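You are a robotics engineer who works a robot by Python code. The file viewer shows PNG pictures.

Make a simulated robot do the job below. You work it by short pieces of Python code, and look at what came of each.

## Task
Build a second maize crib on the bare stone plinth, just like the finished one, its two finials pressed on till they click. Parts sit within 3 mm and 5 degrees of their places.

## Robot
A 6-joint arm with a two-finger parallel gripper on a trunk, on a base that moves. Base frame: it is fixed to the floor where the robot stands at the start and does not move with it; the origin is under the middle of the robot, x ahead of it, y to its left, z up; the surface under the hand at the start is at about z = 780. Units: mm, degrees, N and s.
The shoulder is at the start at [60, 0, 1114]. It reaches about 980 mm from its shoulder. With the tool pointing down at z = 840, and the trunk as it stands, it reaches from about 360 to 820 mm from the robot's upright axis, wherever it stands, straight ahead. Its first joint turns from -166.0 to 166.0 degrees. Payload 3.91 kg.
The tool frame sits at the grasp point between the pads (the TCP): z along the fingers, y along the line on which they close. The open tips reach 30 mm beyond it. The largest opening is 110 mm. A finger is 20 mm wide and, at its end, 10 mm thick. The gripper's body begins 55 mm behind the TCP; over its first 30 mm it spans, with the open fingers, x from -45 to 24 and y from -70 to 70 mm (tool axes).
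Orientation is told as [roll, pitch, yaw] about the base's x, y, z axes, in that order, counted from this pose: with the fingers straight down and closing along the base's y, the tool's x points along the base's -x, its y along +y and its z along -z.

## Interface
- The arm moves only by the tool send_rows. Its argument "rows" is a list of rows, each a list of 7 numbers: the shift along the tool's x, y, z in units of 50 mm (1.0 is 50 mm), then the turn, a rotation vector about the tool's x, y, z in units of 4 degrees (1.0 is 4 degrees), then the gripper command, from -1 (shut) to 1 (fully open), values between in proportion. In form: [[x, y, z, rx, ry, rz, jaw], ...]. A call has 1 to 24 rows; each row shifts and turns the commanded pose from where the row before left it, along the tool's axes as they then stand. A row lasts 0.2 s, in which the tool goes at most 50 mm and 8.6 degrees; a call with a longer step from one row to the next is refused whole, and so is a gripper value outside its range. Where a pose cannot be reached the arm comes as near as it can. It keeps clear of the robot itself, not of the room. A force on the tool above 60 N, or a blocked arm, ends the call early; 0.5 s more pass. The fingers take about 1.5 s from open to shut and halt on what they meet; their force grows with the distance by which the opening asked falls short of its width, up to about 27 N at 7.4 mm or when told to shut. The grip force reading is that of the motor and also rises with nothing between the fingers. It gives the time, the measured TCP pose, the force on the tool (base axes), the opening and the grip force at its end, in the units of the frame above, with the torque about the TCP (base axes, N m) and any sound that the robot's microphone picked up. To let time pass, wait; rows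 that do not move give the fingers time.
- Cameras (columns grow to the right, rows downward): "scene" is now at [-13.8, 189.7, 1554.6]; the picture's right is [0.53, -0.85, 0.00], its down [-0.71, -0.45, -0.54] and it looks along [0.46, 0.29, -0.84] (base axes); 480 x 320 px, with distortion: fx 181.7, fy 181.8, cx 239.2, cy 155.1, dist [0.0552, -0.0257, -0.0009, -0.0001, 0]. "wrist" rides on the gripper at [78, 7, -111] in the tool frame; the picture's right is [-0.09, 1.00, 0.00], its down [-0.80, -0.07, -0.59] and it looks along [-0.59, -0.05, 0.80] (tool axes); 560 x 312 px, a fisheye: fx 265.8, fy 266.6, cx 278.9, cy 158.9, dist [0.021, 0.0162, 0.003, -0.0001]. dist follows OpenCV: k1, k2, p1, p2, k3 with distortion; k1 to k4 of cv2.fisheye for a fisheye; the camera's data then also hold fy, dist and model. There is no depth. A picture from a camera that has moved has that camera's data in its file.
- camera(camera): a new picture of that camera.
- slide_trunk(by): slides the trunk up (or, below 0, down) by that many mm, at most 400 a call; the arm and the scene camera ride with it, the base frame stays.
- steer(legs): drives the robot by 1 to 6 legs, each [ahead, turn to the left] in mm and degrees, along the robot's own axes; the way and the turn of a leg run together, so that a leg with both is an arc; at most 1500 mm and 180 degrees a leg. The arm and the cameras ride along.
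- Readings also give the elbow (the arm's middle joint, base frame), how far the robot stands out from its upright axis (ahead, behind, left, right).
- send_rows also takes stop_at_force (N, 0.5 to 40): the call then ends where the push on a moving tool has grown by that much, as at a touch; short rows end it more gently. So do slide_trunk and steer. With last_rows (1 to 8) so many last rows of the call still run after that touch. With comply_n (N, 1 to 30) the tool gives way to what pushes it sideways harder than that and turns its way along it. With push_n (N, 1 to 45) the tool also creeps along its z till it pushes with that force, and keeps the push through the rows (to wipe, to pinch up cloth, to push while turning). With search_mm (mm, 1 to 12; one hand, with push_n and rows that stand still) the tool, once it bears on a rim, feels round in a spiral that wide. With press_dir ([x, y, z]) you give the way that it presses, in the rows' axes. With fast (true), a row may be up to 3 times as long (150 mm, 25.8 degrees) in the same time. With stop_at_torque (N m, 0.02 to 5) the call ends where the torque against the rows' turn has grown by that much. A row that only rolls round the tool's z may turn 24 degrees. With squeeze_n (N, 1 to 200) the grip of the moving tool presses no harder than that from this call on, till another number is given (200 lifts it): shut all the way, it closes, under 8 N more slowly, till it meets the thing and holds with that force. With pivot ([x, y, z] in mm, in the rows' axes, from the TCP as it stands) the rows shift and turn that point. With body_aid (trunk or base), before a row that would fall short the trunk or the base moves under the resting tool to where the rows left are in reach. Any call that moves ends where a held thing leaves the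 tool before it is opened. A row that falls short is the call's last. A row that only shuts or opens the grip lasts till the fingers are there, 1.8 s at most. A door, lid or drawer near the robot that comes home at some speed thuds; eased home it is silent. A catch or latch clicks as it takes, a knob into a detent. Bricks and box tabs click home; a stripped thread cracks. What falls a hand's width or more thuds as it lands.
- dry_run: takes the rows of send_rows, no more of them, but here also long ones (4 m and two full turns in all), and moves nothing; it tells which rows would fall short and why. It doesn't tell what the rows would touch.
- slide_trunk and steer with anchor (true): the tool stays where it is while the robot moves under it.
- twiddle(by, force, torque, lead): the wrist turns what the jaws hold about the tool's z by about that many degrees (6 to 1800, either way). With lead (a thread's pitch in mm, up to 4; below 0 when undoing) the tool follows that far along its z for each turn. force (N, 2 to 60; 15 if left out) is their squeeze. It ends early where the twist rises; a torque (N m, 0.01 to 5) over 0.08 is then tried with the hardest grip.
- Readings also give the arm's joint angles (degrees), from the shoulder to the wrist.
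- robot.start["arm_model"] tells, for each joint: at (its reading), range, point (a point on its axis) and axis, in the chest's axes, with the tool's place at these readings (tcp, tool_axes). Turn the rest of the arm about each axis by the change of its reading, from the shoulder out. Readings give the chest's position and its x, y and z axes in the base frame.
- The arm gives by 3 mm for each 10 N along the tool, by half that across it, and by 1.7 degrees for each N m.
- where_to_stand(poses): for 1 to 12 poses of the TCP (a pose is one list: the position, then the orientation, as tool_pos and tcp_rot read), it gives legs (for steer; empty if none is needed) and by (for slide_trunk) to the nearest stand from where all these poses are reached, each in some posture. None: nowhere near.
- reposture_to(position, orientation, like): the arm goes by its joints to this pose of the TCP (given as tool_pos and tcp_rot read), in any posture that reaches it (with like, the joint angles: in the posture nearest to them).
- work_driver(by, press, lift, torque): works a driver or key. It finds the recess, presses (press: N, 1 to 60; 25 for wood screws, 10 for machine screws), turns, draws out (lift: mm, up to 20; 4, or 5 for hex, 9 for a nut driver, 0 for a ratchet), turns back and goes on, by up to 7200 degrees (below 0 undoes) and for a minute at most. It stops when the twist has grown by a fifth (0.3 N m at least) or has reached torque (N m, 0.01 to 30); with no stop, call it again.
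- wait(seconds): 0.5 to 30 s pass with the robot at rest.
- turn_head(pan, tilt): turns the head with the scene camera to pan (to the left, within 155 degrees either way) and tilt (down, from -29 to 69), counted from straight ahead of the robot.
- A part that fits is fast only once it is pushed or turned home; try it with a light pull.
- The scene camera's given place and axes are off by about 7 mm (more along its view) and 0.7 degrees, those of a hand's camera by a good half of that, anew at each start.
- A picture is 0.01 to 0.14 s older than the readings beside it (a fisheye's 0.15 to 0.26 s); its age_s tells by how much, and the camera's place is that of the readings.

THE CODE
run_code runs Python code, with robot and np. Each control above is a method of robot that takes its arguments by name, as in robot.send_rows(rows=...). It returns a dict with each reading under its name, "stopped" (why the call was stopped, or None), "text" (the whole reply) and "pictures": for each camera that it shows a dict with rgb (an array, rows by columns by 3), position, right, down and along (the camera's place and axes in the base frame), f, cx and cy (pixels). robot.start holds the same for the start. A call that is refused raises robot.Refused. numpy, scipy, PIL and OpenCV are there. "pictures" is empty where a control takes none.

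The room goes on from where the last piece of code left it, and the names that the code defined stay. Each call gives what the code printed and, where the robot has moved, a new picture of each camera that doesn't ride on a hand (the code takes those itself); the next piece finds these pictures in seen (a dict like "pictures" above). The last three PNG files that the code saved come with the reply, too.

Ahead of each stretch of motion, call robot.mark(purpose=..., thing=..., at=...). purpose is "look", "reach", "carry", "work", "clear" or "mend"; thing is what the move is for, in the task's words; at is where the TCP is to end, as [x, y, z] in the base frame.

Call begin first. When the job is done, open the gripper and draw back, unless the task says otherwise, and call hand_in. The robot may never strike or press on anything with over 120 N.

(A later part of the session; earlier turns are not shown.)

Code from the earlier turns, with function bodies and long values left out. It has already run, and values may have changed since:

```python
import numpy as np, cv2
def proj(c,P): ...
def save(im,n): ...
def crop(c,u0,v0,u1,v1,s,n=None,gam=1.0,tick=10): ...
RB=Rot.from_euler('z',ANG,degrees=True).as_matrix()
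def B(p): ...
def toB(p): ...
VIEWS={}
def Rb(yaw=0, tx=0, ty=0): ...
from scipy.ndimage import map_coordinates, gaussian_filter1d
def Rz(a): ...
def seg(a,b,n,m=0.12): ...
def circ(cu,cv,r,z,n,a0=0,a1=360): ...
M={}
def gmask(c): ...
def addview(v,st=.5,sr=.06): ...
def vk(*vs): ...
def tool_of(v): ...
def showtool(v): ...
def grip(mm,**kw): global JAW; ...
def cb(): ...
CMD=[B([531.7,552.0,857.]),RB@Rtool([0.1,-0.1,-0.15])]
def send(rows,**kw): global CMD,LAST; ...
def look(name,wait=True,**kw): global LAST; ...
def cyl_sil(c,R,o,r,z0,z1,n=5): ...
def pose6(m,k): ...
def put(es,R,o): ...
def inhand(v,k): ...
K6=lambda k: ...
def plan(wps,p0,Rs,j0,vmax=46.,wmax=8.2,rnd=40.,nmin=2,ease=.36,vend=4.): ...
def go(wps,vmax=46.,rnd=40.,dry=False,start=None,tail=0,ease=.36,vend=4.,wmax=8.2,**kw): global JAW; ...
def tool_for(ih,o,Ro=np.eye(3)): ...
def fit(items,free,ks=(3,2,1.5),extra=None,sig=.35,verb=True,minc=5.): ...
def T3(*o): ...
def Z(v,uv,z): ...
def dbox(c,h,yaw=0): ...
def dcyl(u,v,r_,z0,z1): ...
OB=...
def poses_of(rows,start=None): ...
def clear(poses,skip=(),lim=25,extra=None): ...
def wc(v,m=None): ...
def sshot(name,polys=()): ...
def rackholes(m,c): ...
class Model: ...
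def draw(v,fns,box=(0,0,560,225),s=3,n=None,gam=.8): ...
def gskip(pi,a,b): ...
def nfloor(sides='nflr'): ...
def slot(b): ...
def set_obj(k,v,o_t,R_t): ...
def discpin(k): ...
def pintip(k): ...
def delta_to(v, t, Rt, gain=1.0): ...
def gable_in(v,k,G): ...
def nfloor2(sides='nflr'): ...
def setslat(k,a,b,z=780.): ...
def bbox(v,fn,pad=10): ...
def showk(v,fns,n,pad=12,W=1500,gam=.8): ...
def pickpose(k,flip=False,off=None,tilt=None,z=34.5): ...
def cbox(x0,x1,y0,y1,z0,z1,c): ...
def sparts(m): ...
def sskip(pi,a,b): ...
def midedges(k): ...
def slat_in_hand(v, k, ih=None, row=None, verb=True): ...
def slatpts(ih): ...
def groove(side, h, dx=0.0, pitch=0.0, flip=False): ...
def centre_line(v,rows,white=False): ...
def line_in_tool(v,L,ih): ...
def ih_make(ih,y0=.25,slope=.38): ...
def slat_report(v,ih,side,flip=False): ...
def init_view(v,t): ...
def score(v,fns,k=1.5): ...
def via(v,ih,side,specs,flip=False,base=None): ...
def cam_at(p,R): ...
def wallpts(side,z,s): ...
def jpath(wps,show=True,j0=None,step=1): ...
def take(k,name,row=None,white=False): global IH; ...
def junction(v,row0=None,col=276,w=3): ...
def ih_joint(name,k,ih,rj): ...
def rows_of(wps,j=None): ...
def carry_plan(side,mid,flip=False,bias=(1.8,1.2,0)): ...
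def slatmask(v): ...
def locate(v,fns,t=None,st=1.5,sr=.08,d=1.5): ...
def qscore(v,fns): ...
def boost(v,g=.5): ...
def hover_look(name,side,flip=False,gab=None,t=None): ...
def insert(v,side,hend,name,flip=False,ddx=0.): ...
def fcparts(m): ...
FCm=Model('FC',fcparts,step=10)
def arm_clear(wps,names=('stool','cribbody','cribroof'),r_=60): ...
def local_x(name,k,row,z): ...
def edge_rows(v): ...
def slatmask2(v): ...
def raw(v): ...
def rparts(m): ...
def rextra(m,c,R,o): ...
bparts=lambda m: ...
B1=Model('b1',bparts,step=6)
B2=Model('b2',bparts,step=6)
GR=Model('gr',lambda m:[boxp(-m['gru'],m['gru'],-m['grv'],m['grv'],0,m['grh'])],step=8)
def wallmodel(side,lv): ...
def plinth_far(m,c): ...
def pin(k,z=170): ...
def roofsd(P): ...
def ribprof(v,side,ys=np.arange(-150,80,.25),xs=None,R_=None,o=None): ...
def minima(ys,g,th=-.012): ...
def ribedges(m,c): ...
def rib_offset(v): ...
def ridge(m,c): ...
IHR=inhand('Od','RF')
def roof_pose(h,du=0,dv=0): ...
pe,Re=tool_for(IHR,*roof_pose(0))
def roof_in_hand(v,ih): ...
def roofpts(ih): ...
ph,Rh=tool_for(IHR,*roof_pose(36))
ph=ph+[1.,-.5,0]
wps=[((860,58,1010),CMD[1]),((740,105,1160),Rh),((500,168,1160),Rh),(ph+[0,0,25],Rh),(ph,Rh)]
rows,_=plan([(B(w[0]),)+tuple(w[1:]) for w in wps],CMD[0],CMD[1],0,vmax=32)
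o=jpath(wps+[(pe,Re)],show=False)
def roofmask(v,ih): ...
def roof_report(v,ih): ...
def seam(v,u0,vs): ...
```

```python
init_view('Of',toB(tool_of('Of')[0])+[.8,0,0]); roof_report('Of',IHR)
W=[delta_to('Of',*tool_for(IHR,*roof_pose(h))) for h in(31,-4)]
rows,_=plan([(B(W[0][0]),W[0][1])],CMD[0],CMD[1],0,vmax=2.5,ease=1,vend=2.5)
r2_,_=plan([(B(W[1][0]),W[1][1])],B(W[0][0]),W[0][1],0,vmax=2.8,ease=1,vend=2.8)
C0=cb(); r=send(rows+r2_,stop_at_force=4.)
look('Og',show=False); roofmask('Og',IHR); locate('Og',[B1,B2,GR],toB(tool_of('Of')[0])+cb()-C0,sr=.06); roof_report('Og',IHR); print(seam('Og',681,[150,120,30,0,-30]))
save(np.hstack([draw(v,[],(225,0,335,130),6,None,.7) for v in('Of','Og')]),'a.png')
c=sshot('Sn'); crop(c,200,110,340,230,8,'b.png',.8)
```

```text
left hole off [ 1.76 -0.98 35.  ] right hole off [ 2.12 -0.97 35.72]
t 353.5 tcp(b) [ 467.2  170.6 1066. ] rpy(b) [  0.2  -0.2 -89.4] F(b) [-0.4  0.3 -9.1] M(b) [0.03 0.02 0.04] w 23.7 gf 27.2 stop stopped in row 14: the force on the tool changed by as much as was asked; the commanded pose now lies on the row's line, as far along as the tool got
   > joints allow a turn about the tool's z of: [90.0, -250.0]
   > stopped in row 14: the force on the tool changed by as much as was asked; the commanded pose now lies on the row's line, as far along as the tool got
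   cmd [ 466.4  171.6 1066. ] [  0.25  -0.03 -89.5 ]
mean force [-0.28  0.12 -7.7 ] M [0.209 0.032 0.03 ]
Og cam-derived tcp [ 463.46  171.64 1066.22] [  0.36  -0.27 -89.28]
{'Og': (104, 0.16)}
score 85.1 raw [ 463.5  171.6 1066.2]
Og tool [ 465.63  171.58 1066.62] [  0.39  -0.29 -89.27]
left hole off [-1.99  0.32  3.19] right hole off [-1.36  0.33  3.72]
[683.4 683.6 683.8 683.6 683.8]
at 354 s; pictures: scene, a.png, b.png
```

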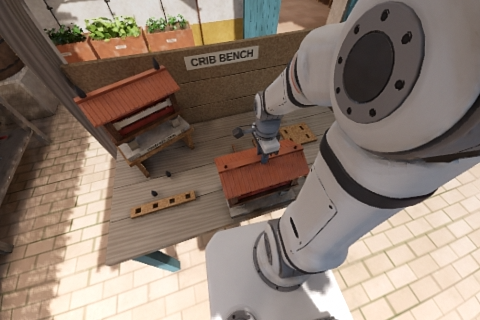

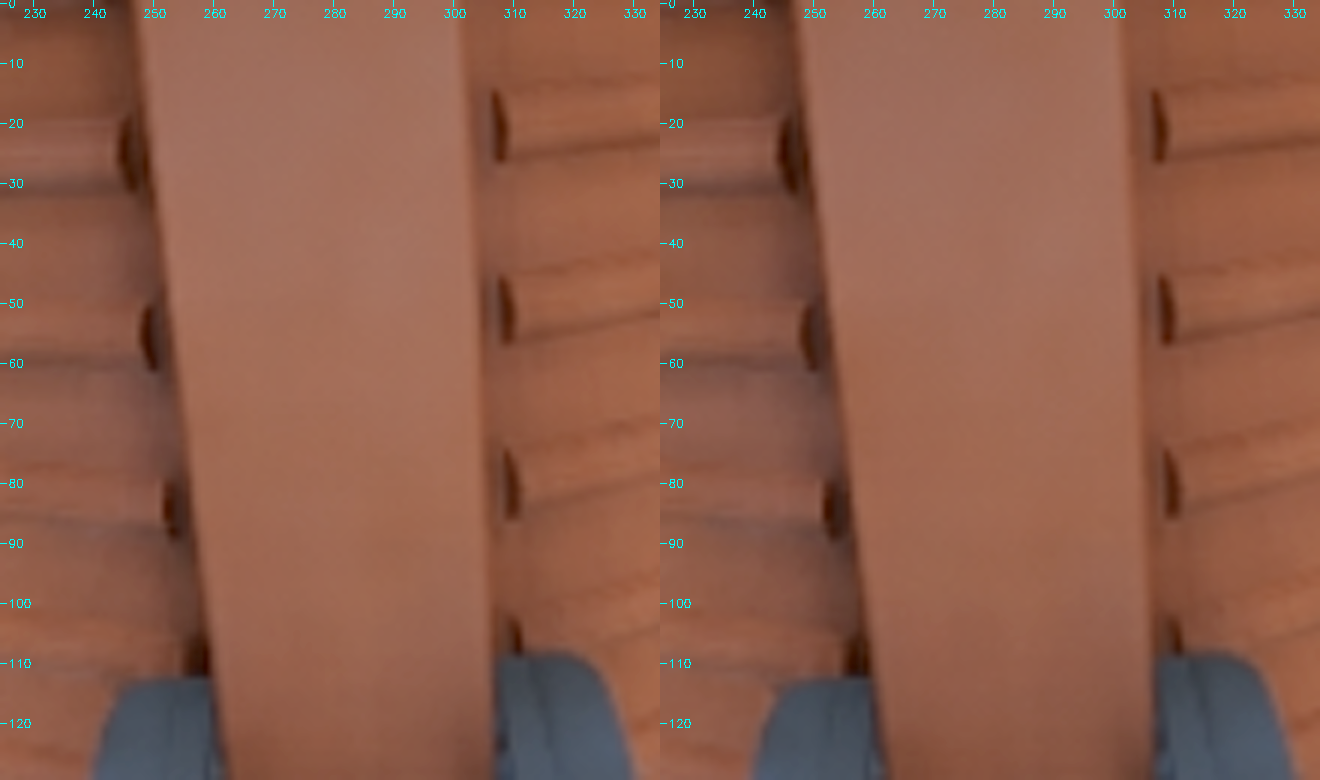

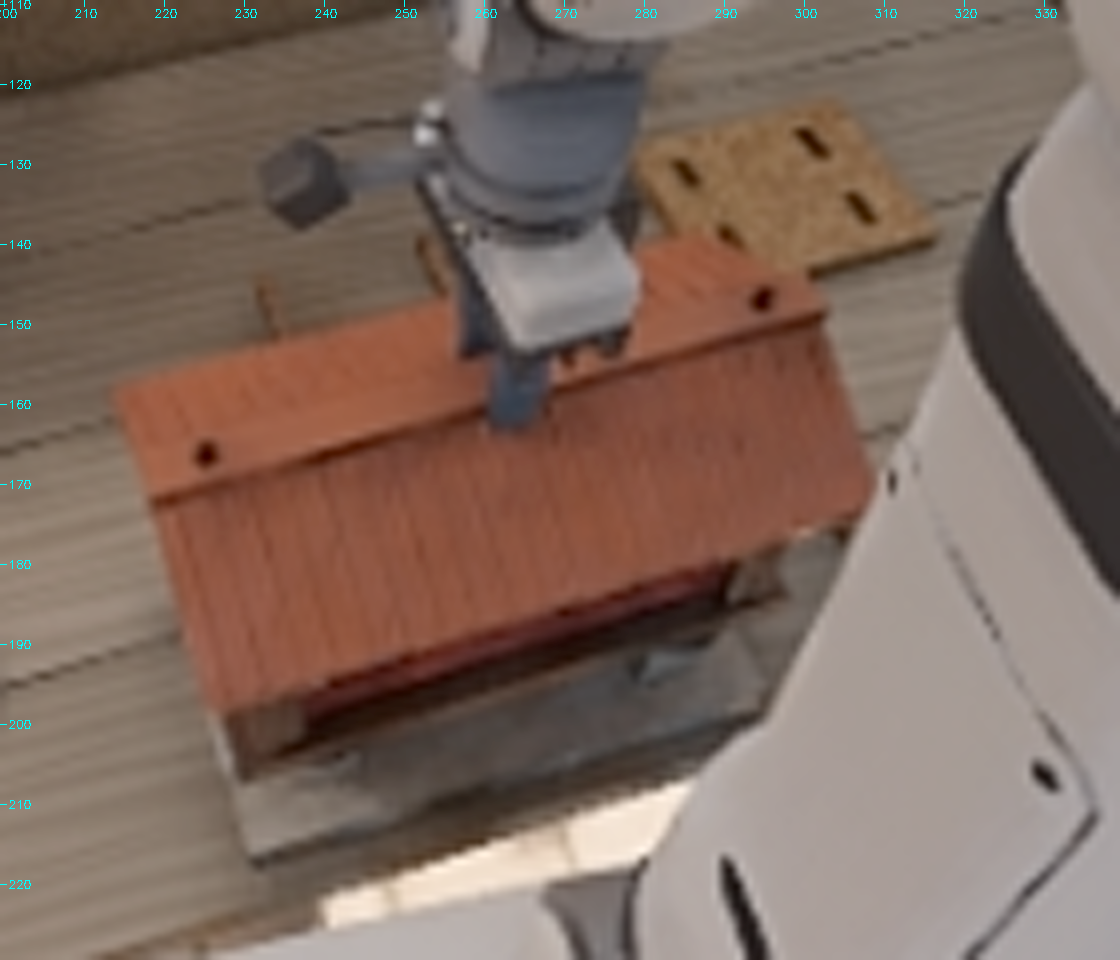

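```python
C0=cb()
go([(cb()+[.7,-.2,-1.],CMD[1]),(cb()+[.8,-.2,-7],CMD[1])],vmax=1.,vend=1.,rnd=.3,stop_at_force=8.)
look('Oh',show=False); roofmask('Oh',IHR); locate('Oh',[B1,B2,GR],toB(tool_of('Og')[0])+cb()-C0,sr=.06); roof_report('Oh',IHR); print(seam('Oh',681,[150,120,30,0,-30]))
save(np.hstack([draw(v,[],(225,0,335,130),6,None,.7) for v in('Og','Oh')]),'a.png')
```

```text
rows 8
t 355.5 tcp(b) [ 467.2  170.6 1066. ] rpy(b) [  0.2  -0.2 -89.4] F(b) [-0.2 -0.4 -9.4] M(b) [-0.01  0.03 -0.02] w 23.7 gf 27.1 stop stopped in row 5: the force on the tool changed by as much as was asked; the commanded pose now lies on the row's line, as far along as the tool got
   > joints allow a turn about the tool's z of: [90.0, -250.0]
   > stopped in row 5: the force on the tool changed by as much as was asked; the commanded pose now lies on the row's line, as far along as the tool got
   cmd [ 466.8  171.5 1065.5] [  0.25  -0.03 -89.5 ]
mean force [-0.26 -0.11 -9.5 ] M [-0.012 -0.028 -0.01 ]
Oh cam-derived tcp [ 463.74  171.7  1066.28] [  0.36  -0.25 -89.24]
{'Oh': (104, 0.19)}
score 81.1 raw [ 463.7  171.7 1066.3]
Oh tool [ 465.05  171.03 1066.98] [  0.38  -0.29 -89.24]
left hole off [-2.66 -0.22  3.55] right hole off [-1.86 -0.22  4.08]
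[682.6 682.8 683.2 683.  683.2]
at 356 s; pictures: scene, a.png
```

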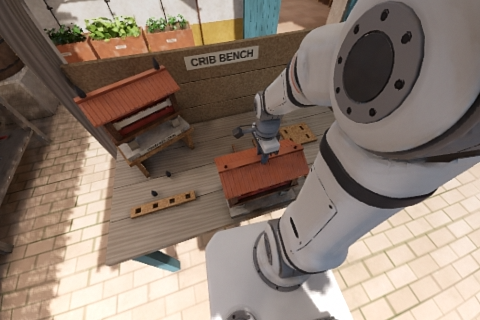

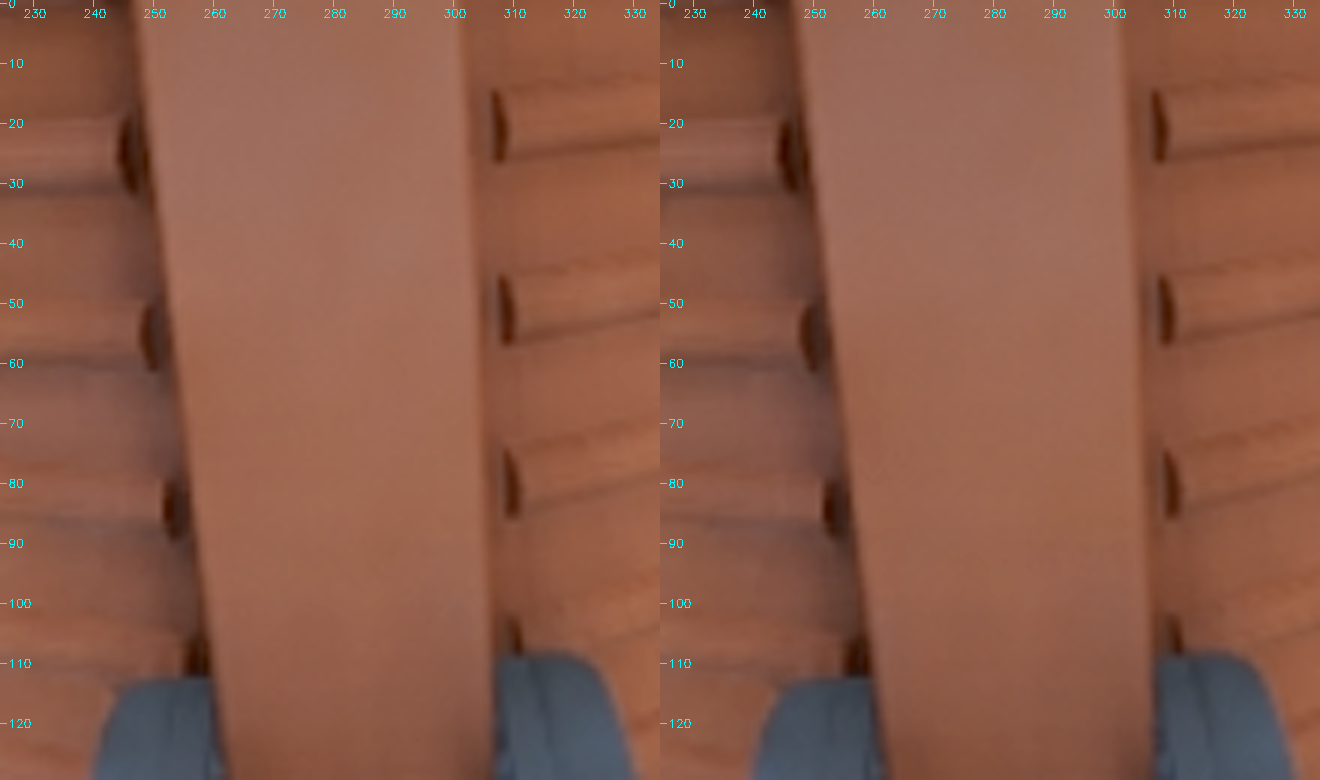

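```python
go([(cb()+[.2,0,-3.2],CMD[1])],vmax=1.6,vend=1.6)
look('Oi',show=False); roofmask('Oi',IHR); locate('Oi',[B1,B2,GR],toB(tool_of('Oh')[0])+[.5,0,-1],sr=.06); roof_report('Oi',IHR); print(seam('Oi',681,[150,120,30,0,-30]))
save(np.hstack([draw(v,[],(225,0,335,130),6,None,.7) for v in('Oh','Oi')]),'a.png')
```

```text
rows 3
t 356.6 tcp(b) [ 467.4  170.6 1066. ] rpy(b) [  0.1  -0.2 -89.3] F(b) [-0.5 -0.4 -3.1] M(b) [-0.36  0.07 -0.13] w 23.7 gf 26.7 stop None
   > joints allow a turn about the tool's z of: [90.0, -250.0]
   cmd [ 467.   171.5 1062.3] [  0.25  -0.03 -89.5 ]
mean force [-1.33  0.45 -1.9 ] M [-0.2    0.117 -0.16 ]
Oi cam-derived tcp [ 463.75  171.7  1066.21] [  0.26  -0.26 -89.26]
{'Oi': (104, 0.18)}
score 84.0 raw [ 463.7  171.7 1066.2]
Oi tool [ 465.44  171.3  1066.8 ] [  0.3   -0.29 -89.26]
left hole off [-2.26  0.04  3.36] right hole off [-1.58  0.05  3.9 ]
[683.  683.  683.4 683.4 683.4]
at 357 s; pictures: scene, a.png
```

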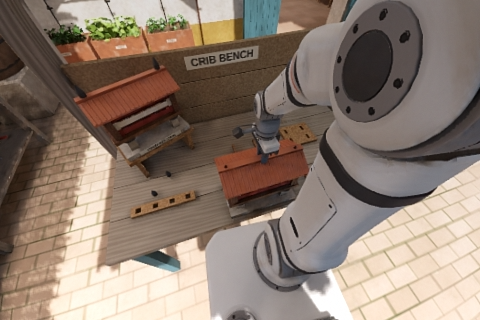

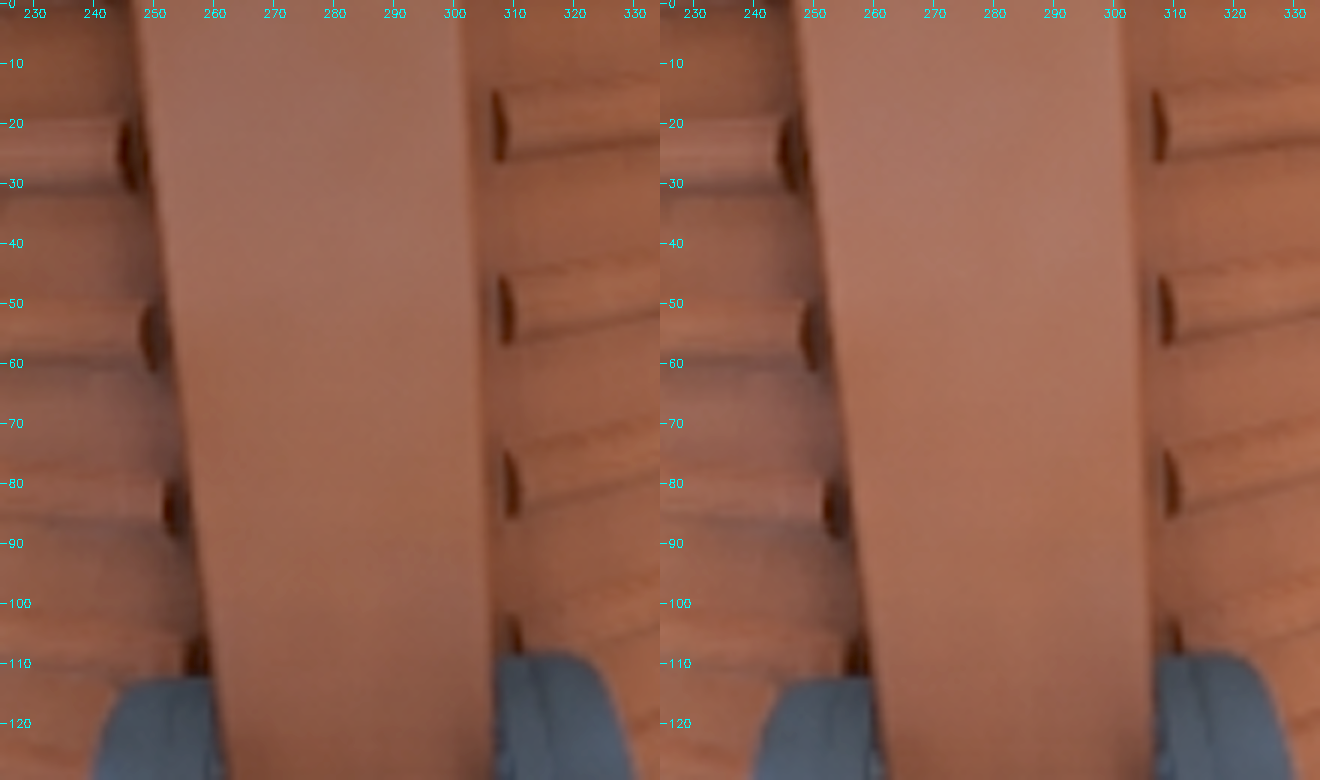

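```python
M['Rr']=12.
VIEWS['L1']['mask']=gmask(VIEWS['L1'])
FCf=Model('FC',lambda m:fcparts(m)[:8],step=8)
fit([('L1',FCm)],['FC_u','FC_v','FC_z','FC_a'],ks=(3,2,1.5),minc=3.)
def fcroof(m,c):
    mm=dict(m); mm.update(RF_u=m['FC_u'],RF_v=m['FC_v'],RF_z=m['FC_z']+m['fcrz'],RF_a=m['FC_a'],RF_rx=0,RF_ry=0)
    y=np.linspace(-150,150,40); es=[(np.stack([np.full_like(y,x),y,np.full_like(y,z)],1),np.tile([0,1.,0],(40,1))) for x,z in[(-m['RW'],m['Re']),(-m['RW']+m['Re']*m['Rsl'],0),(-12,49.8),(-12,m['RH'])]]
    R_,o=pose6(mm,'RF'); return put(es,R_,o)
M['fcrz']=100.9
draw('L1',[FCm,fcroof],(450,110,560,290),6,'a.png',.6);
set_obj('RF','Oi',*IHR); print('new roof foot over floor',M['RF_z']-M['N_z'])
```

```text
FC_u=833.86(0.20) FC_v=571.81(0.11) FC_z=1034.28(0.07) FC_a=25.09(0.06)
{'L1': (213, 0.24)}
new roof foot over floor 101.03050057298378
at 357 s; pictures: a.png
```

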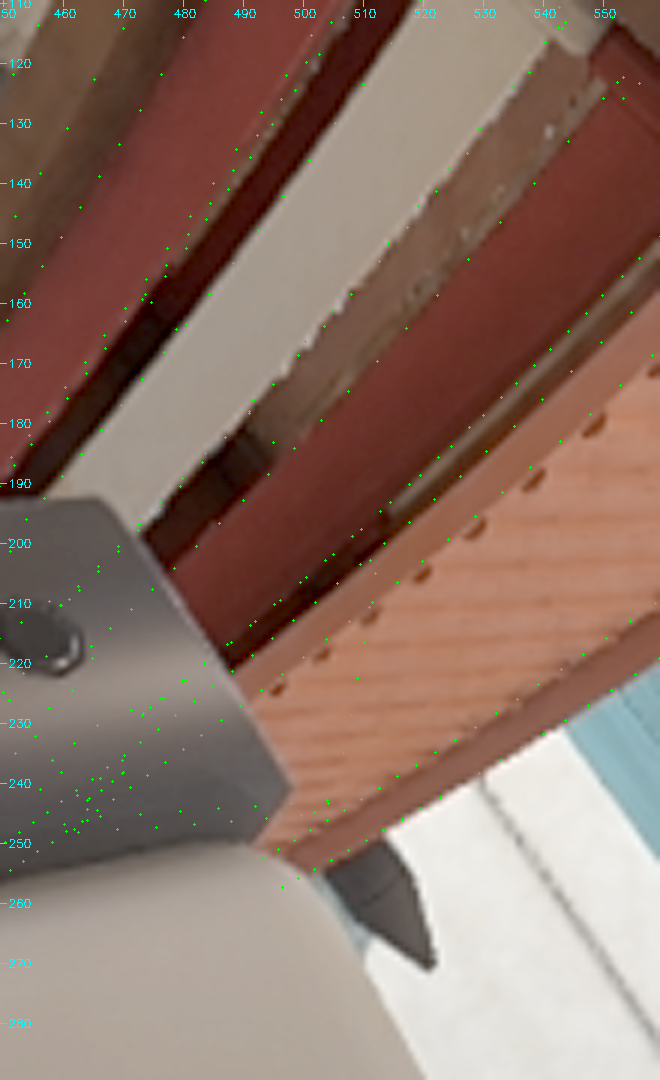

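```python
M.update(F1_u=589.,F1_v=620.,F1_z=780.,F1_a=0.,F1_rx=0.,F1_ry=0.,F2_u=690.,F2_v=548.,F2_z=780.,F2_a=0.,F2_rx=0.,F2_ry=0.)
ims=[]
for k in('F1','F2'):
    row=[]
    for v in VIEWS:
        if v[0]=='S': continue
        c=wc(v); P=np.array([[M[k+'_u'],M[k+'_v'],z] for z in(780,800,825)]); q=proj(c,P@RB.T); d=np.linalg.norm(P[1]-toB(c['position']))
        if 'mask' not in VIEWS[v]: VIEWS[v]['mask']=gmask(VIEWS[v])
        if (q[:,0]>3).all() and (q[:,0]<557).all() and (q[:,1]>3).all() and (q[:,1]<230).all() and d<520 and not gmask(raw(v) if callable(raw) else VIEWS[v])[int(q[1,1]),int(q[1,0])]: row.append((round(d),v,q[1]))
    row.sort(key=lambda a:a[0]); print(k,[(a,b) for a,b,_ in row])
    r_=[]
    for d,v,q in row[:6]:
        x0=int(np.clip(q[0]-30,0,500)); y0=int(np.clip(q[1]-30,0,252)); im=draw(v,[],(x0,y0,x0+60,y0+60),5,None,.55); cv2.putText(im,v,(220,290),0,.8,(255,255,0),2); r_.append(im)
    while len(r_)<6: r_.append(np.zeros_like(r_[0]))
    ims.append(np.hstack(r_))
save(np.vstack(ims),'a.png')
```

```text
F1 [(209, 'P3b'), (217, 'P2b'), (221, 'P4b'), (247, 'P1b'), (313, 'P1a'), (458, 'P4d'), (465, 'D4d'), (467, 'P4c'), (481, 'D4c'), (488, 'Gg'), (500, 'Gf'), (502, 'Ge')]
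F2 [(206, 'D4b'), (208, 'D4a'), (350, 'P1a'), (415, 'P3c'), (427, 'L1'), (498, 'Gg'), (509, 'Gf'), (512, 'Ge')]
at 357 s; pictures: a.png
```

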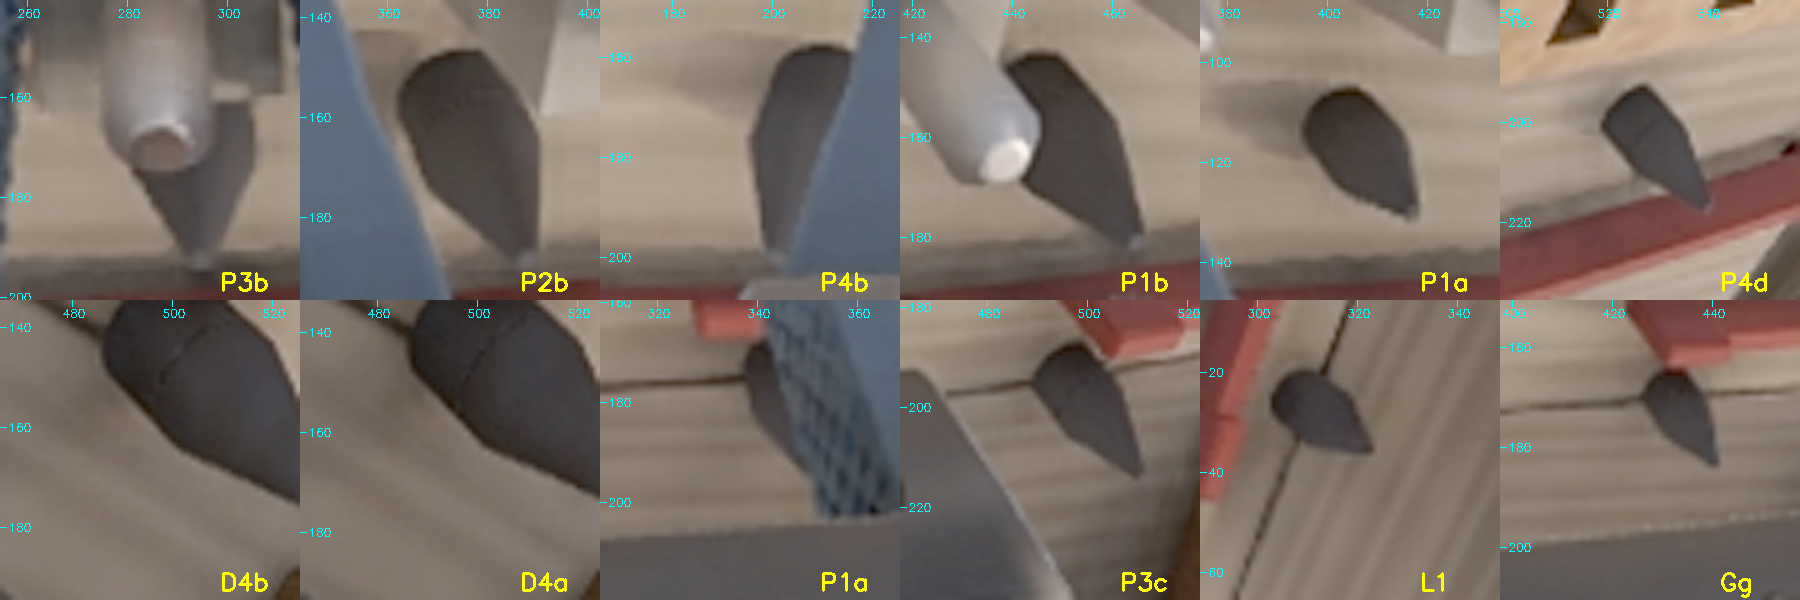

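```python
M.update(fr=10.,fh1=18.,fH=46.,ft=1.8)
def finial(k,base=True):
    def fn(m,c):
        R_,o=pose6(m,k); p=R_.T@(toB(c['position'])-o); a=np.arctan2(p[1],p[0]); rho=np.hypot(p[0],p[1]); es=[]
        r_,h1,H,t=m['fr'],m['fh1'],m['fH'],m['ft']
        if base: es+=circ(0,0,r_,0,11,np.degrees(a)-70,np.degrees(a)+70)+cyl_sil(c,R_,o,r_,2,h1-2,4)
        k_=(r_-t)/(H-h1); cs=(r_-k_*(p[2]-h1))/rho; d=np.arccos(np.clip(cs,-.98,.98))
        for q in(1,-1):
            u=np.array([np.cos(a+q*d),np.sin(a+q*d),0]); A=u*r_+[0,0,h1]; Bp=u*t+[0,0,H]; es.append(seg(A+(Bp-A)*.1,A+(Bp-A)*.92,8))
        es+=circ(0,0,t,H,3,np.degrees(a)+180-35,np.degrees(a)+180+35)
        return put(es,R_,o)
    return fn
FN={k:finial(k) for k in('F1','F2')}
print(T3(('P2b',(387.5,188)),('P4d',(540,217)),('P1a',(417,130))),T3(('P3c',(510,213)),('L1',(322.5,36)),('Gg',(440.5,183))))
t1=T3(('P2b',(387.5,188)),('P4d',(540,217)),('P1a',(417,130)))[0]; t2=T3(('P3c',(510,213)),('L1',(322.5,36)),('Gg',(440.5,183)))[0]
M.update(F1_u=t1[0],F1_v=t1[1],F2_u=t2[0],F2_v=t2[1])
it=[(v,FN['F1']) for v in['P2b','P1a','P4d','D4d','P4c','D4c','Gg','Gf','Ge','R4a','W1a']]+[(v,FN['F2']) for v in['D4a','D4b','P3c','L1','Gg','Gf','Ge']]
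fit(it,['F1_u','F1_v','F2_u','F2_v'],ks=(3,2)); fit(it,['F1_u','F1_v','F2_u','F2_v','fr','fh1','fH','ft'],ks=(2,1.5))
ims=[]
for k,vs in(('F1',['P2b','P1a','P4d','R4a','W1a']),('F2',['D4a','P3c','L1','Gg','Ge'])):
    r_=[]
    for v in vs:
        q=proj(wc(v),np.array([[M[k+'_u'],M[k+'_v'],800]])@RB.T)[0]; x0=int(np.clip(q[0]-35,0,490)); y0=int(np.clip(q[1]-35,0,242)); r_.append(draw(v,[FN[k]],(x0,y0,x0+70,y0+70),5,None,.55))
    ims.append(np.hstack(r_))
save(np.vstack(ims),'a.png')
```

```text
(array([591.7, 626. , 820.7]), np.float64(0.79)) (array([677.4, 557.1, 821.1]), np.float64(0.61))
F1_u=591.23(0.06) F1_v=625.27(0.06) F2_u=677.27(0.05) F2_v=557.28(0.07)
{'P2b': (35, 0.47), 'P1a': (37, 0.24), 'P4d': (36, 0.55), 'D4d': (34, 0.5), 'P4c': (34, 0.39), 'D4c': (35, 0.63), 'Gg': (76, 0.33), 'Gf': (74, 0.25), 'Ge': (76, 0.31), 'R4a': (7, 0.38), 'W1a': (5, 2.09), 'D4a': (35, 0.73), 'D4b': (32, 1.07), 'P3c': (38, 0.54), 'L1': (38, 0.22)}
F1_u=591.91(0.05) F1_v=625.99(0.05) F2_u=677.77(0.04) F2_v=557.64(0.08) fr=10.40(0.04) fh1=16.96(0.27) fH=40.71(0.15) ft=2.06(0.12)
{'P2b': (36, 0.27), 'P1a': (38, 0.08), 'P4d': (38, 0.62), 'D4d': (38, 0.65), 'P4c': (38, 0.23), 'D4c': (38, 0.39), 'Gg': (76, 0.21), 'Gf': (76, 0.18), 'Ge': (76, 0.17), 'R4a': (13, 0.49), 'W1a': (6, 0.23), 'D4a': (38, 0.08), 'D4b': (36, 0.99), 'P3c': (38, 0.24), 'L1': (38, 0.37)}
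at 357 s; pictures: a.png
```

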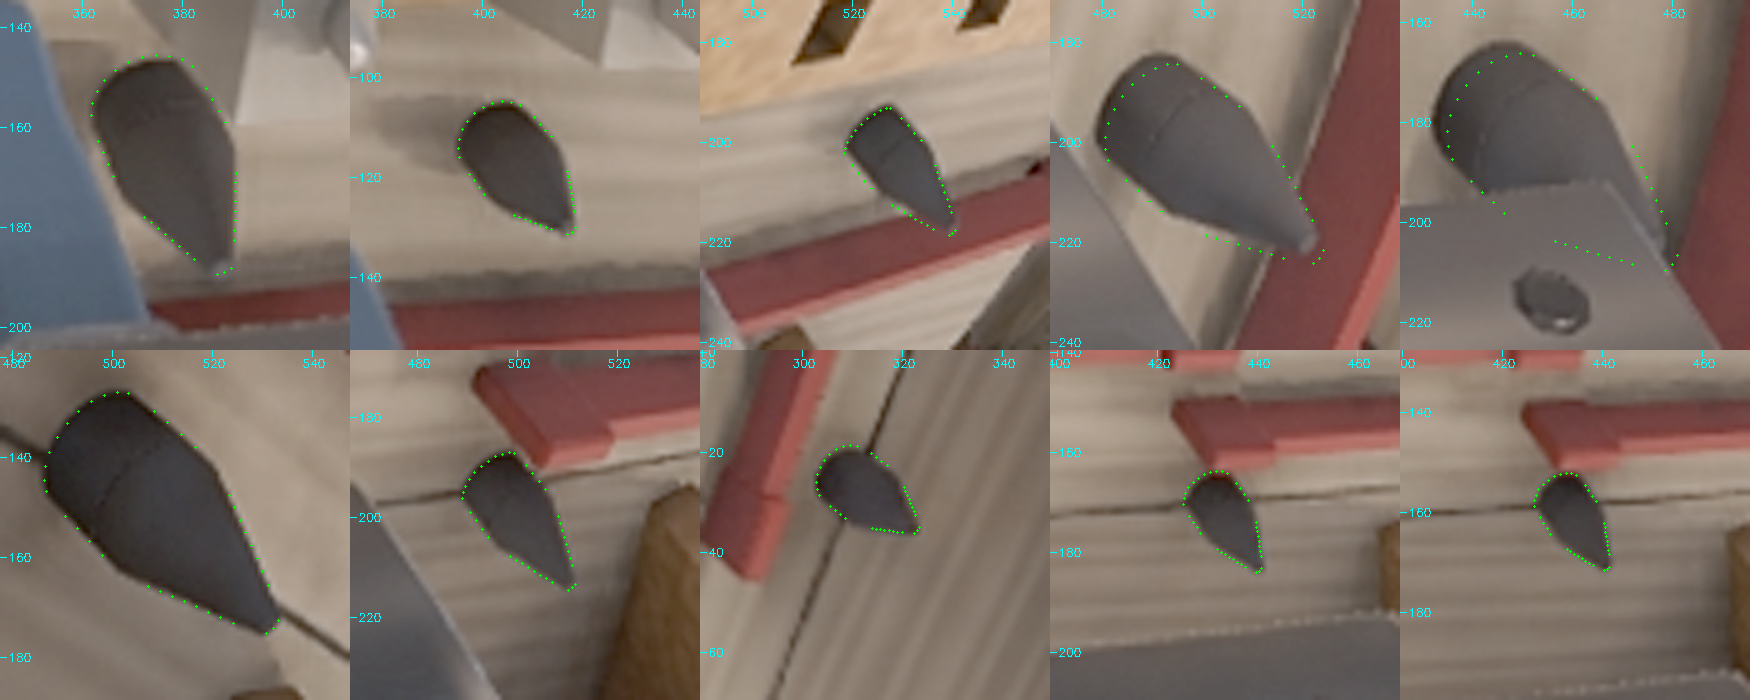

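```python
set_obj('RF','Oi',*IHR); M['RF_u']+=1.2; print([round(M[k],2) for k in K6('RF')]); OB['roof']=roofsd
for k,n in(('F1','fin1'),('F2','fin2')): OB[n]=dcyl(M[k+'_u'],M[k+'_v'],10.5,780,821)
fa=M['FC_a']; FCc=np.array([M['FC_u'],M['FC_v'],0])
OB['stool']=dbox(FCc+[0,0,919],(101,161,14),fa); OB['cribbody']=dbox(FCc+[0,0,1080],(76,151,64),fa); OB['fplinth']=dbox(FCc+[0,0,943],(90,150,12),fa); OB['cribroof']=dbox(FCc+[0,0,1165],(92,162,32),fa)
for s in(1,-1): OB['leg%d'%s]=dbox(FCc+[0,0,846]+Rz(fa)@[0,s*140,0],(101,10,66),fa)
pf=np.array([M['F1_u'],M['F1_v'],780+4.5+29.6]); Rf=Rb(-89.5); c0=cb()
wps=[(c0+[0,0,50],CMD[1],40),((490,380,1115),Rf,40),((585,610,980),Rf,40),(pf+[0,0,70],Rf,40),(pf,Rf,40)]
rows=rows_of(wps,40); clear(poses_of(rows),lim=35); print(len(rows)); arm_clear(wps); o=jpath(wps,show=False); print(o.min(0).round(0),o.max(0).round(0))
robot.mark(purpose='clear',thing='roof',at=list(B(c0+[0,0,50])))
grip(40)
look('Oj',show=False); roofmask('Oj',IHR)
save(np.hstack([draw(v,[],(225,0,335,130),6,None,.7) for v in('Oi','Oj')]),'a.png')
```

```text
[np.float64(467.24), np.float64(172.19), np.float64(985.19), np.float64(-0.11), np.float64(-0.02), np.float64(0.67)]
[((4.1, 21), ('tips', 'table')), ((6.8, 18), ('tips', 'rack')), ((7.8, 0), ('tips', 'roof')), ((9.5, 21), ('tips', 'fin1')), ((9.6, 21), ('fingers', 'fin1')), ((17.2, 21), ('fingers', 'rack')), ((29.9, 4), ('tips', 'g1pin')), ((30.0, 0), ('fingers', 'roof')), ((33.1, 21), ('fingers', 'table')), ((34.2, 16), ('body', 'leg1')), ((34.2, 16), ('body', 'stool'))]
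22
forearm {'stool': (68, 21), 'cribbody': (60, 15), 'cribroof': (50, 13)}
[-50.  -8.  92.  -0.  33.  80.   0.] [  4.  56. 139.   0.  52. 134.   0.]
t 358.1 tcp(b) [ 467.7  170.6 1066.1] rpy(b) [  0.2  -0.2 -89.3] F(b) [ 0.1 -0.   0. ] M(b) [-0.03 -0.01  0.02] w 39.8 gf 0.0 stop None
   > mean force: [-0.08, 0.14, -2.66]
   > joints allow a turn about the tool's z of: [90.0, -250.0]
   cmd [ 467.   171.5 1062.3] [  0.25  -0.03 -89.5 ]
mean force [-0.24  0.21 -0.3 ] M [ 0.037 -0.016  0.   ]
Oj cam-derived tcp [ 463.95  171.68 1066.02] [  0.36  -0.27 -89.25]
at 359 s; pictures: scene, a.png
```

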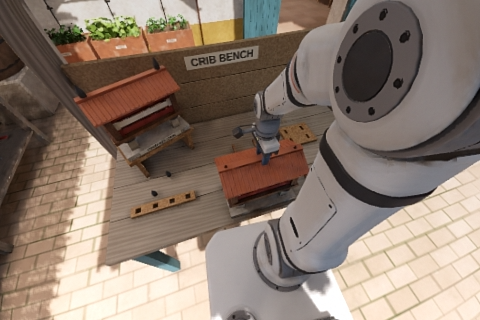

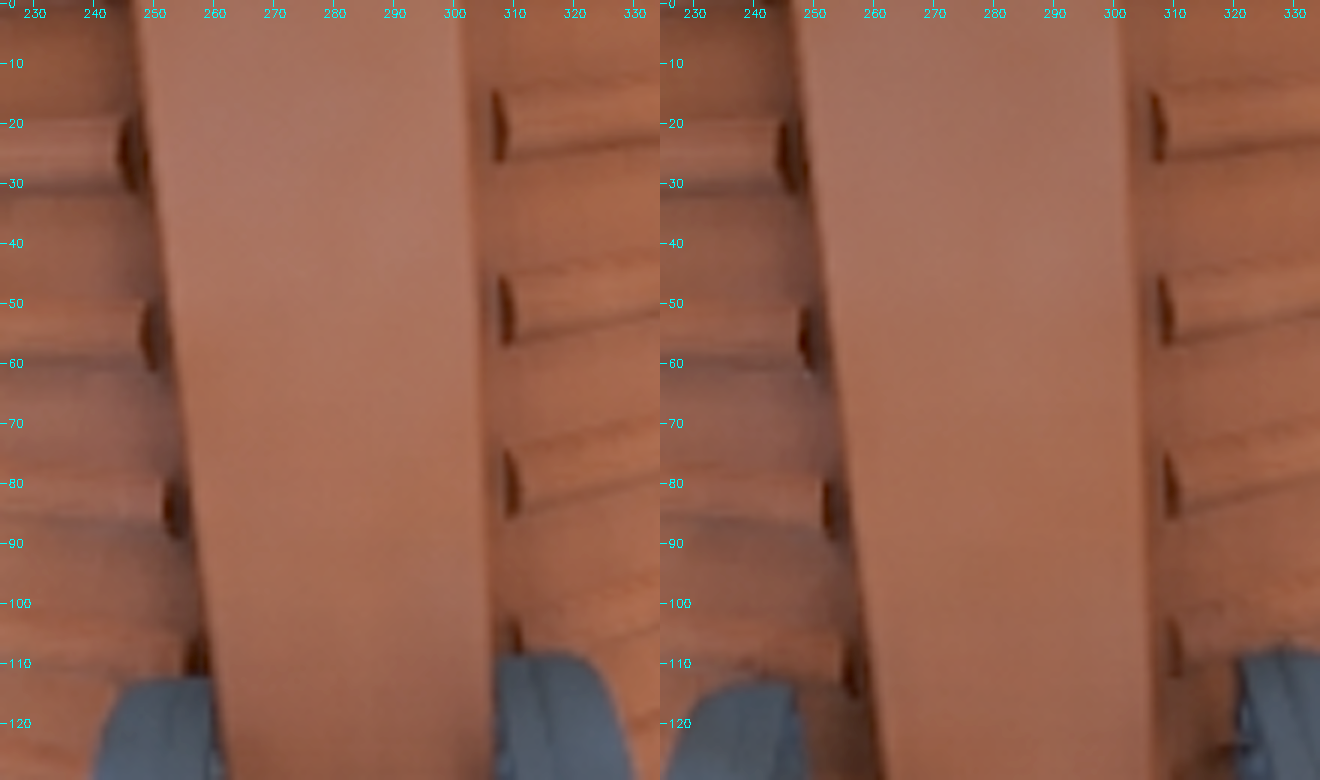

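```python
CMD[0]=B([466.8,171.3,1066.4]); c0=cb(); pf=np.array([M['F1_u']+.5,M['F1_v'],780+5.5+29.6])
wps=[(c0+[0,0,50],CMD[1],40),((490,380,1115),Rf,38),((585,610,980),Rf,37),(pf+[0,0,70],Rf,37),(pf,Rf,37)]
robot.mark(purpose='reach',thing='finial',at=list(B(pf)))
go(wps)
look('Ka',show=False); VIEWS['Ka']['mask']=gmask(VIEWS['Ka'])
draw('Ka',[FN['F1']],(0,0,560,225),3,'a.png',.7); draw('Ka',[FN['F1']],(230,70,340,180),8,'b.png',.6);
```

```text
rows 22
t 363.3 tcp(b) [592.9 624.7 811.7] rpy(b) [  0.1   0.1 -89.4] F(b) [-0.3  0.2 -0.3] M(b) [ 0.01 -0.01  0.01] w 36.6 gf 0.1 stop None
   > joints allow a turn about the tool's z of: [40.0, -300.0]
   cmd [592.4 626.  815.1] [  0.    0.  -89.5]
mean force [ 0.68 -0.18  1.1 ] M [0.021 0.024 0.   ]
Ka cam-derived tcp [591.96 626.02 810.57] [  0.07   0.16 -89.26]
at 364 s; pictures: scene, a.png, b.png
```

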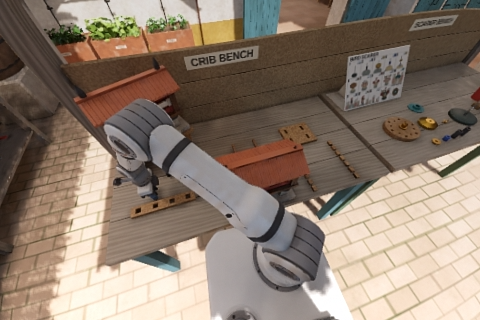

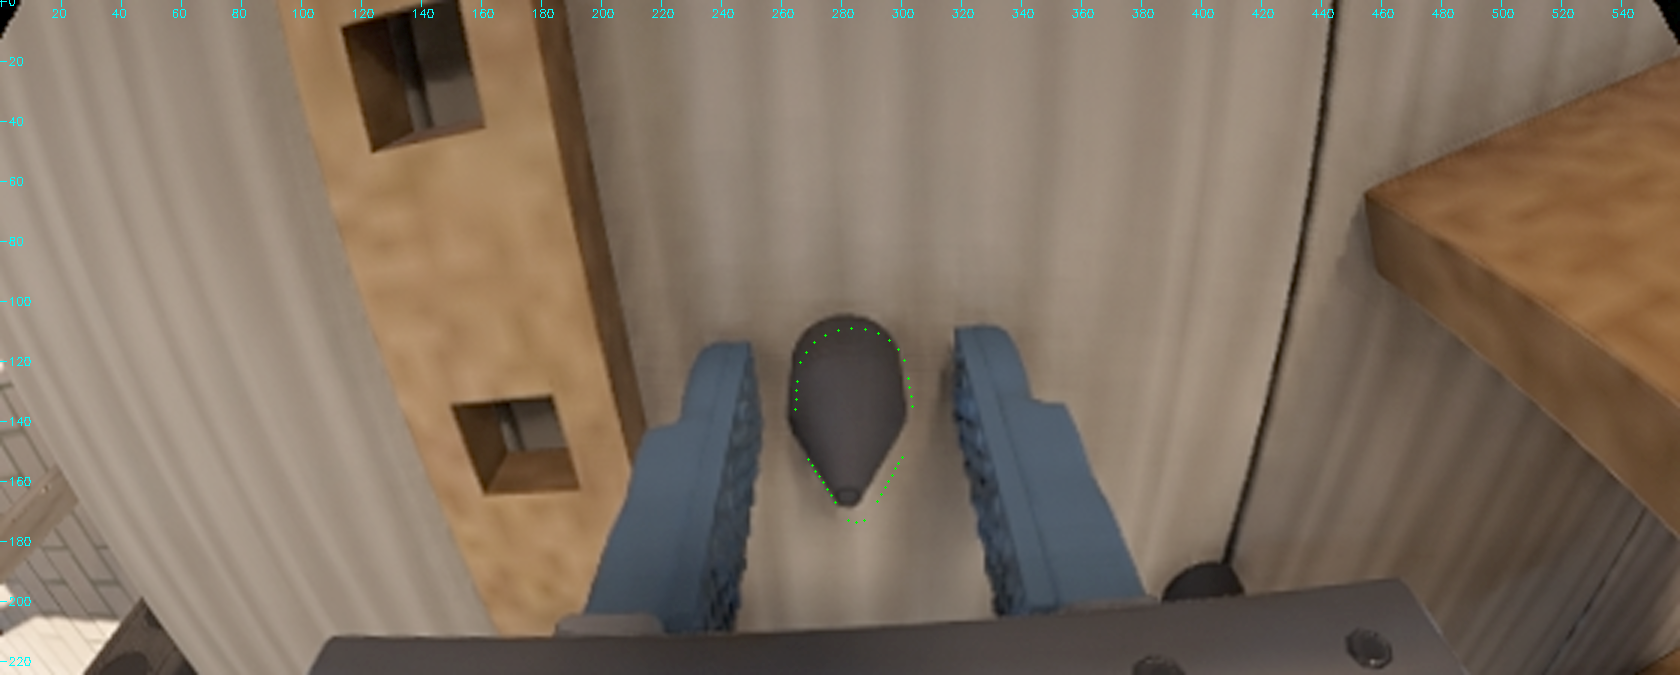

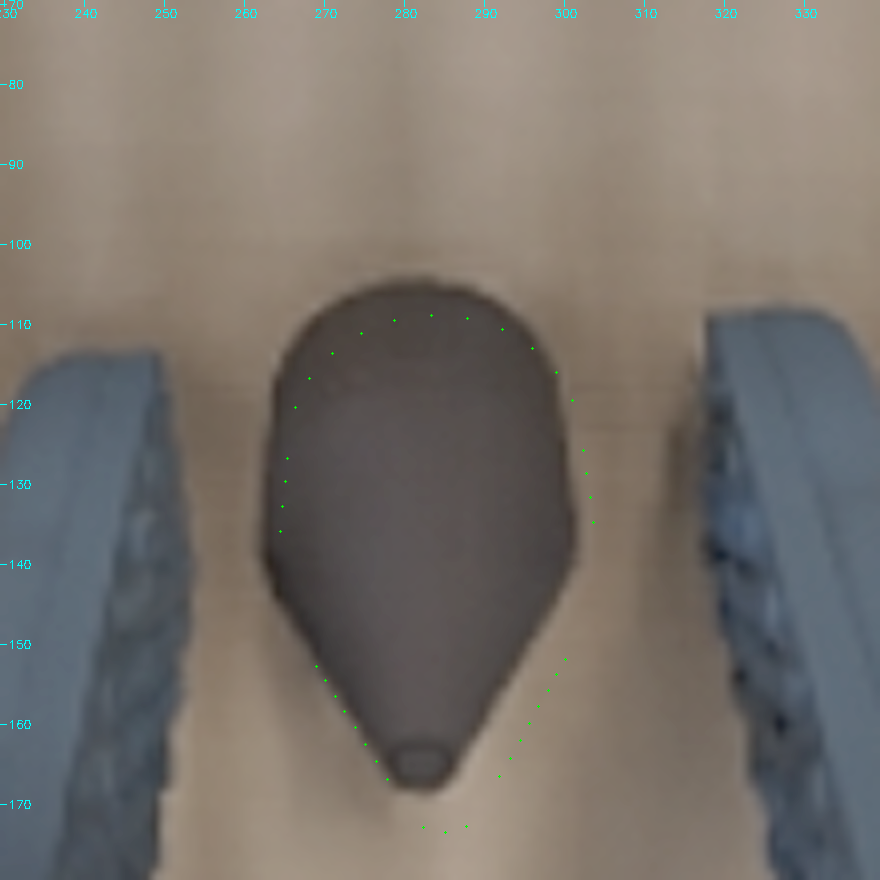

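```python
addview('Ka',3,.06); init_view('Ka',(593.5,625,812))
fit([('Ka',FN['F1']),('Ka',rackholes)],vk('Ka'),ks=(4,3,2,1.5)); showtool('Ka')
fit([('Ka',FN['F1'])],['F1_u','F1_v','fr','fH','ft','fh1'],ks=(2,1.5))
draw('Ka',[FN['F1'],rackholes],(90,0,340,190),6,'a.png',.7); print(inhand('Ka','F1')[0])
```

```text
{'Ka': (52, 0.11)}
Ka tool [593.14 623.49 811.03] [  0.09   0.15 -89.26]
F1_u=591.91(0.04) F1_v=626.22(0.14) fr=10.29(0.08) fH=41.07(0.49) ft=2.09(0.25) fh1=17.43(0.53)
{'Ka': (38, 0.09)}
[ 2.66693069 -1.23511664 31.03930719]
at 364 s; pictures: a.png
```

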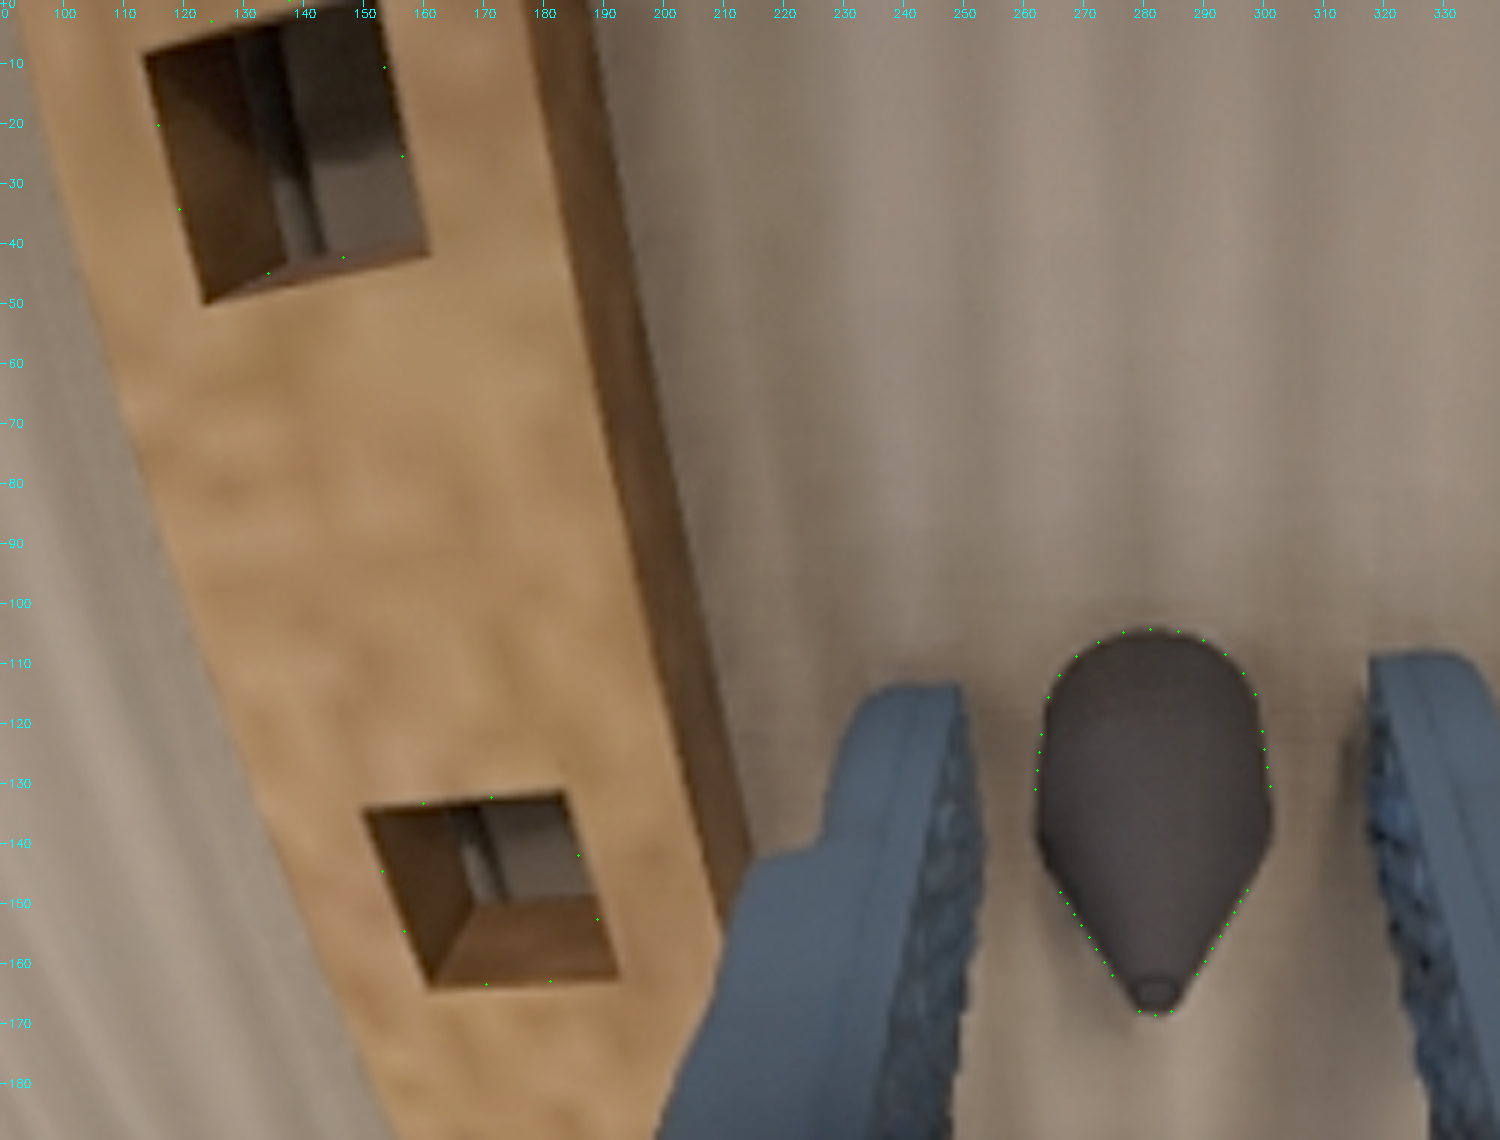

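```python
go([(cb()+[-1.6,2.5,3.5],CMD[1],27)],vmax=2.5,vend=2.5)
grip(15,squeeze_n=7)
grip(0,squeeze_n=200)
look('Kb',show=False); VIEWS['Kb']['mask']=gmask(VIEWS['Kb'])
addview('Kb',3,.06); init_view('Kb',(591.5,626,814.5))
fit([('Kb',rackholes)],vk('Kb'),ks=(3,2,1.5)); showtool('Kb')
fit([('Kb',FN['F1'])],['F1_u','F1_v'],ks=(3,2,1.5),minc=3); IHF=inhand('Kb','F1'); print(IHF[0])
draw('Kb',[FN['F1'],rackholes],(90,0,340,190),6,'a.png',.6);
```

```text
rows 2
t 364.6 tcp(b) [592.  626.1 814.5] rpy(b) [  0.1   0.  -89.4] F(b) [ 0.2 -0.3 -0.3] M(b) [ 0.01 -0.03  0.  ] w 26.6 gf 0.0 stop None
   > joints allow a turn about the tool's z of: [40.0, -300.0]
   cmd [590.8 628.5 818.6] [  0.    0.  -89.5]
t 365.5 tcp(b) [593.  626.8 816.1] rpy(b) [  0.1   0.  -89.4] F(b) [ 0.5  0.3 -0.9] M(b) [-0.06  0.01  0.  ] w 20.2 gf 6.6 stop None
   > mean force: [0.04, 0.23, 0.14]
   > joints allow a turn about the tool's z of: [40.0, -300.0]
   cmd [590.8 628.5 818.6] [  0.    0.  -89.5]
t 366.1 tcp(b) [593.2 626.9 815.7] rpy(b) [  0.1   0.  -89.4] F(b) [ 0.2 -0.2  0.8] M(b) [0.01 0.02 0.  ] w 19.6 gf 26.9 stop None
   > mean force: [-0.07, -0.09, 0.08]
   > joints allow a turn about the tool's z of: [40.0, -300.0]
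   cmd [590.8 628.5 818.6] [  0.    0.  -89.5]
mean force [-0.25  0.43 -0.4 ] M [-0.03 -0.02  0.01]
Kb cam-derived tcp [591.36 629.54 814.72] [  0.13  -0.03 -89.22]
{'Kb': (13, 0.23)}
Kb tool [590.52 625.46 812.45] [  0.13  -0.03 -89.23]
F1_u=590.99(0.05) F1_v=626.37(0.08)
{'Kb': (33, 0.3)}
[ 0.92632344  0.40752936 32.45117318]
at 367 s; pictures: scene, a.png
```

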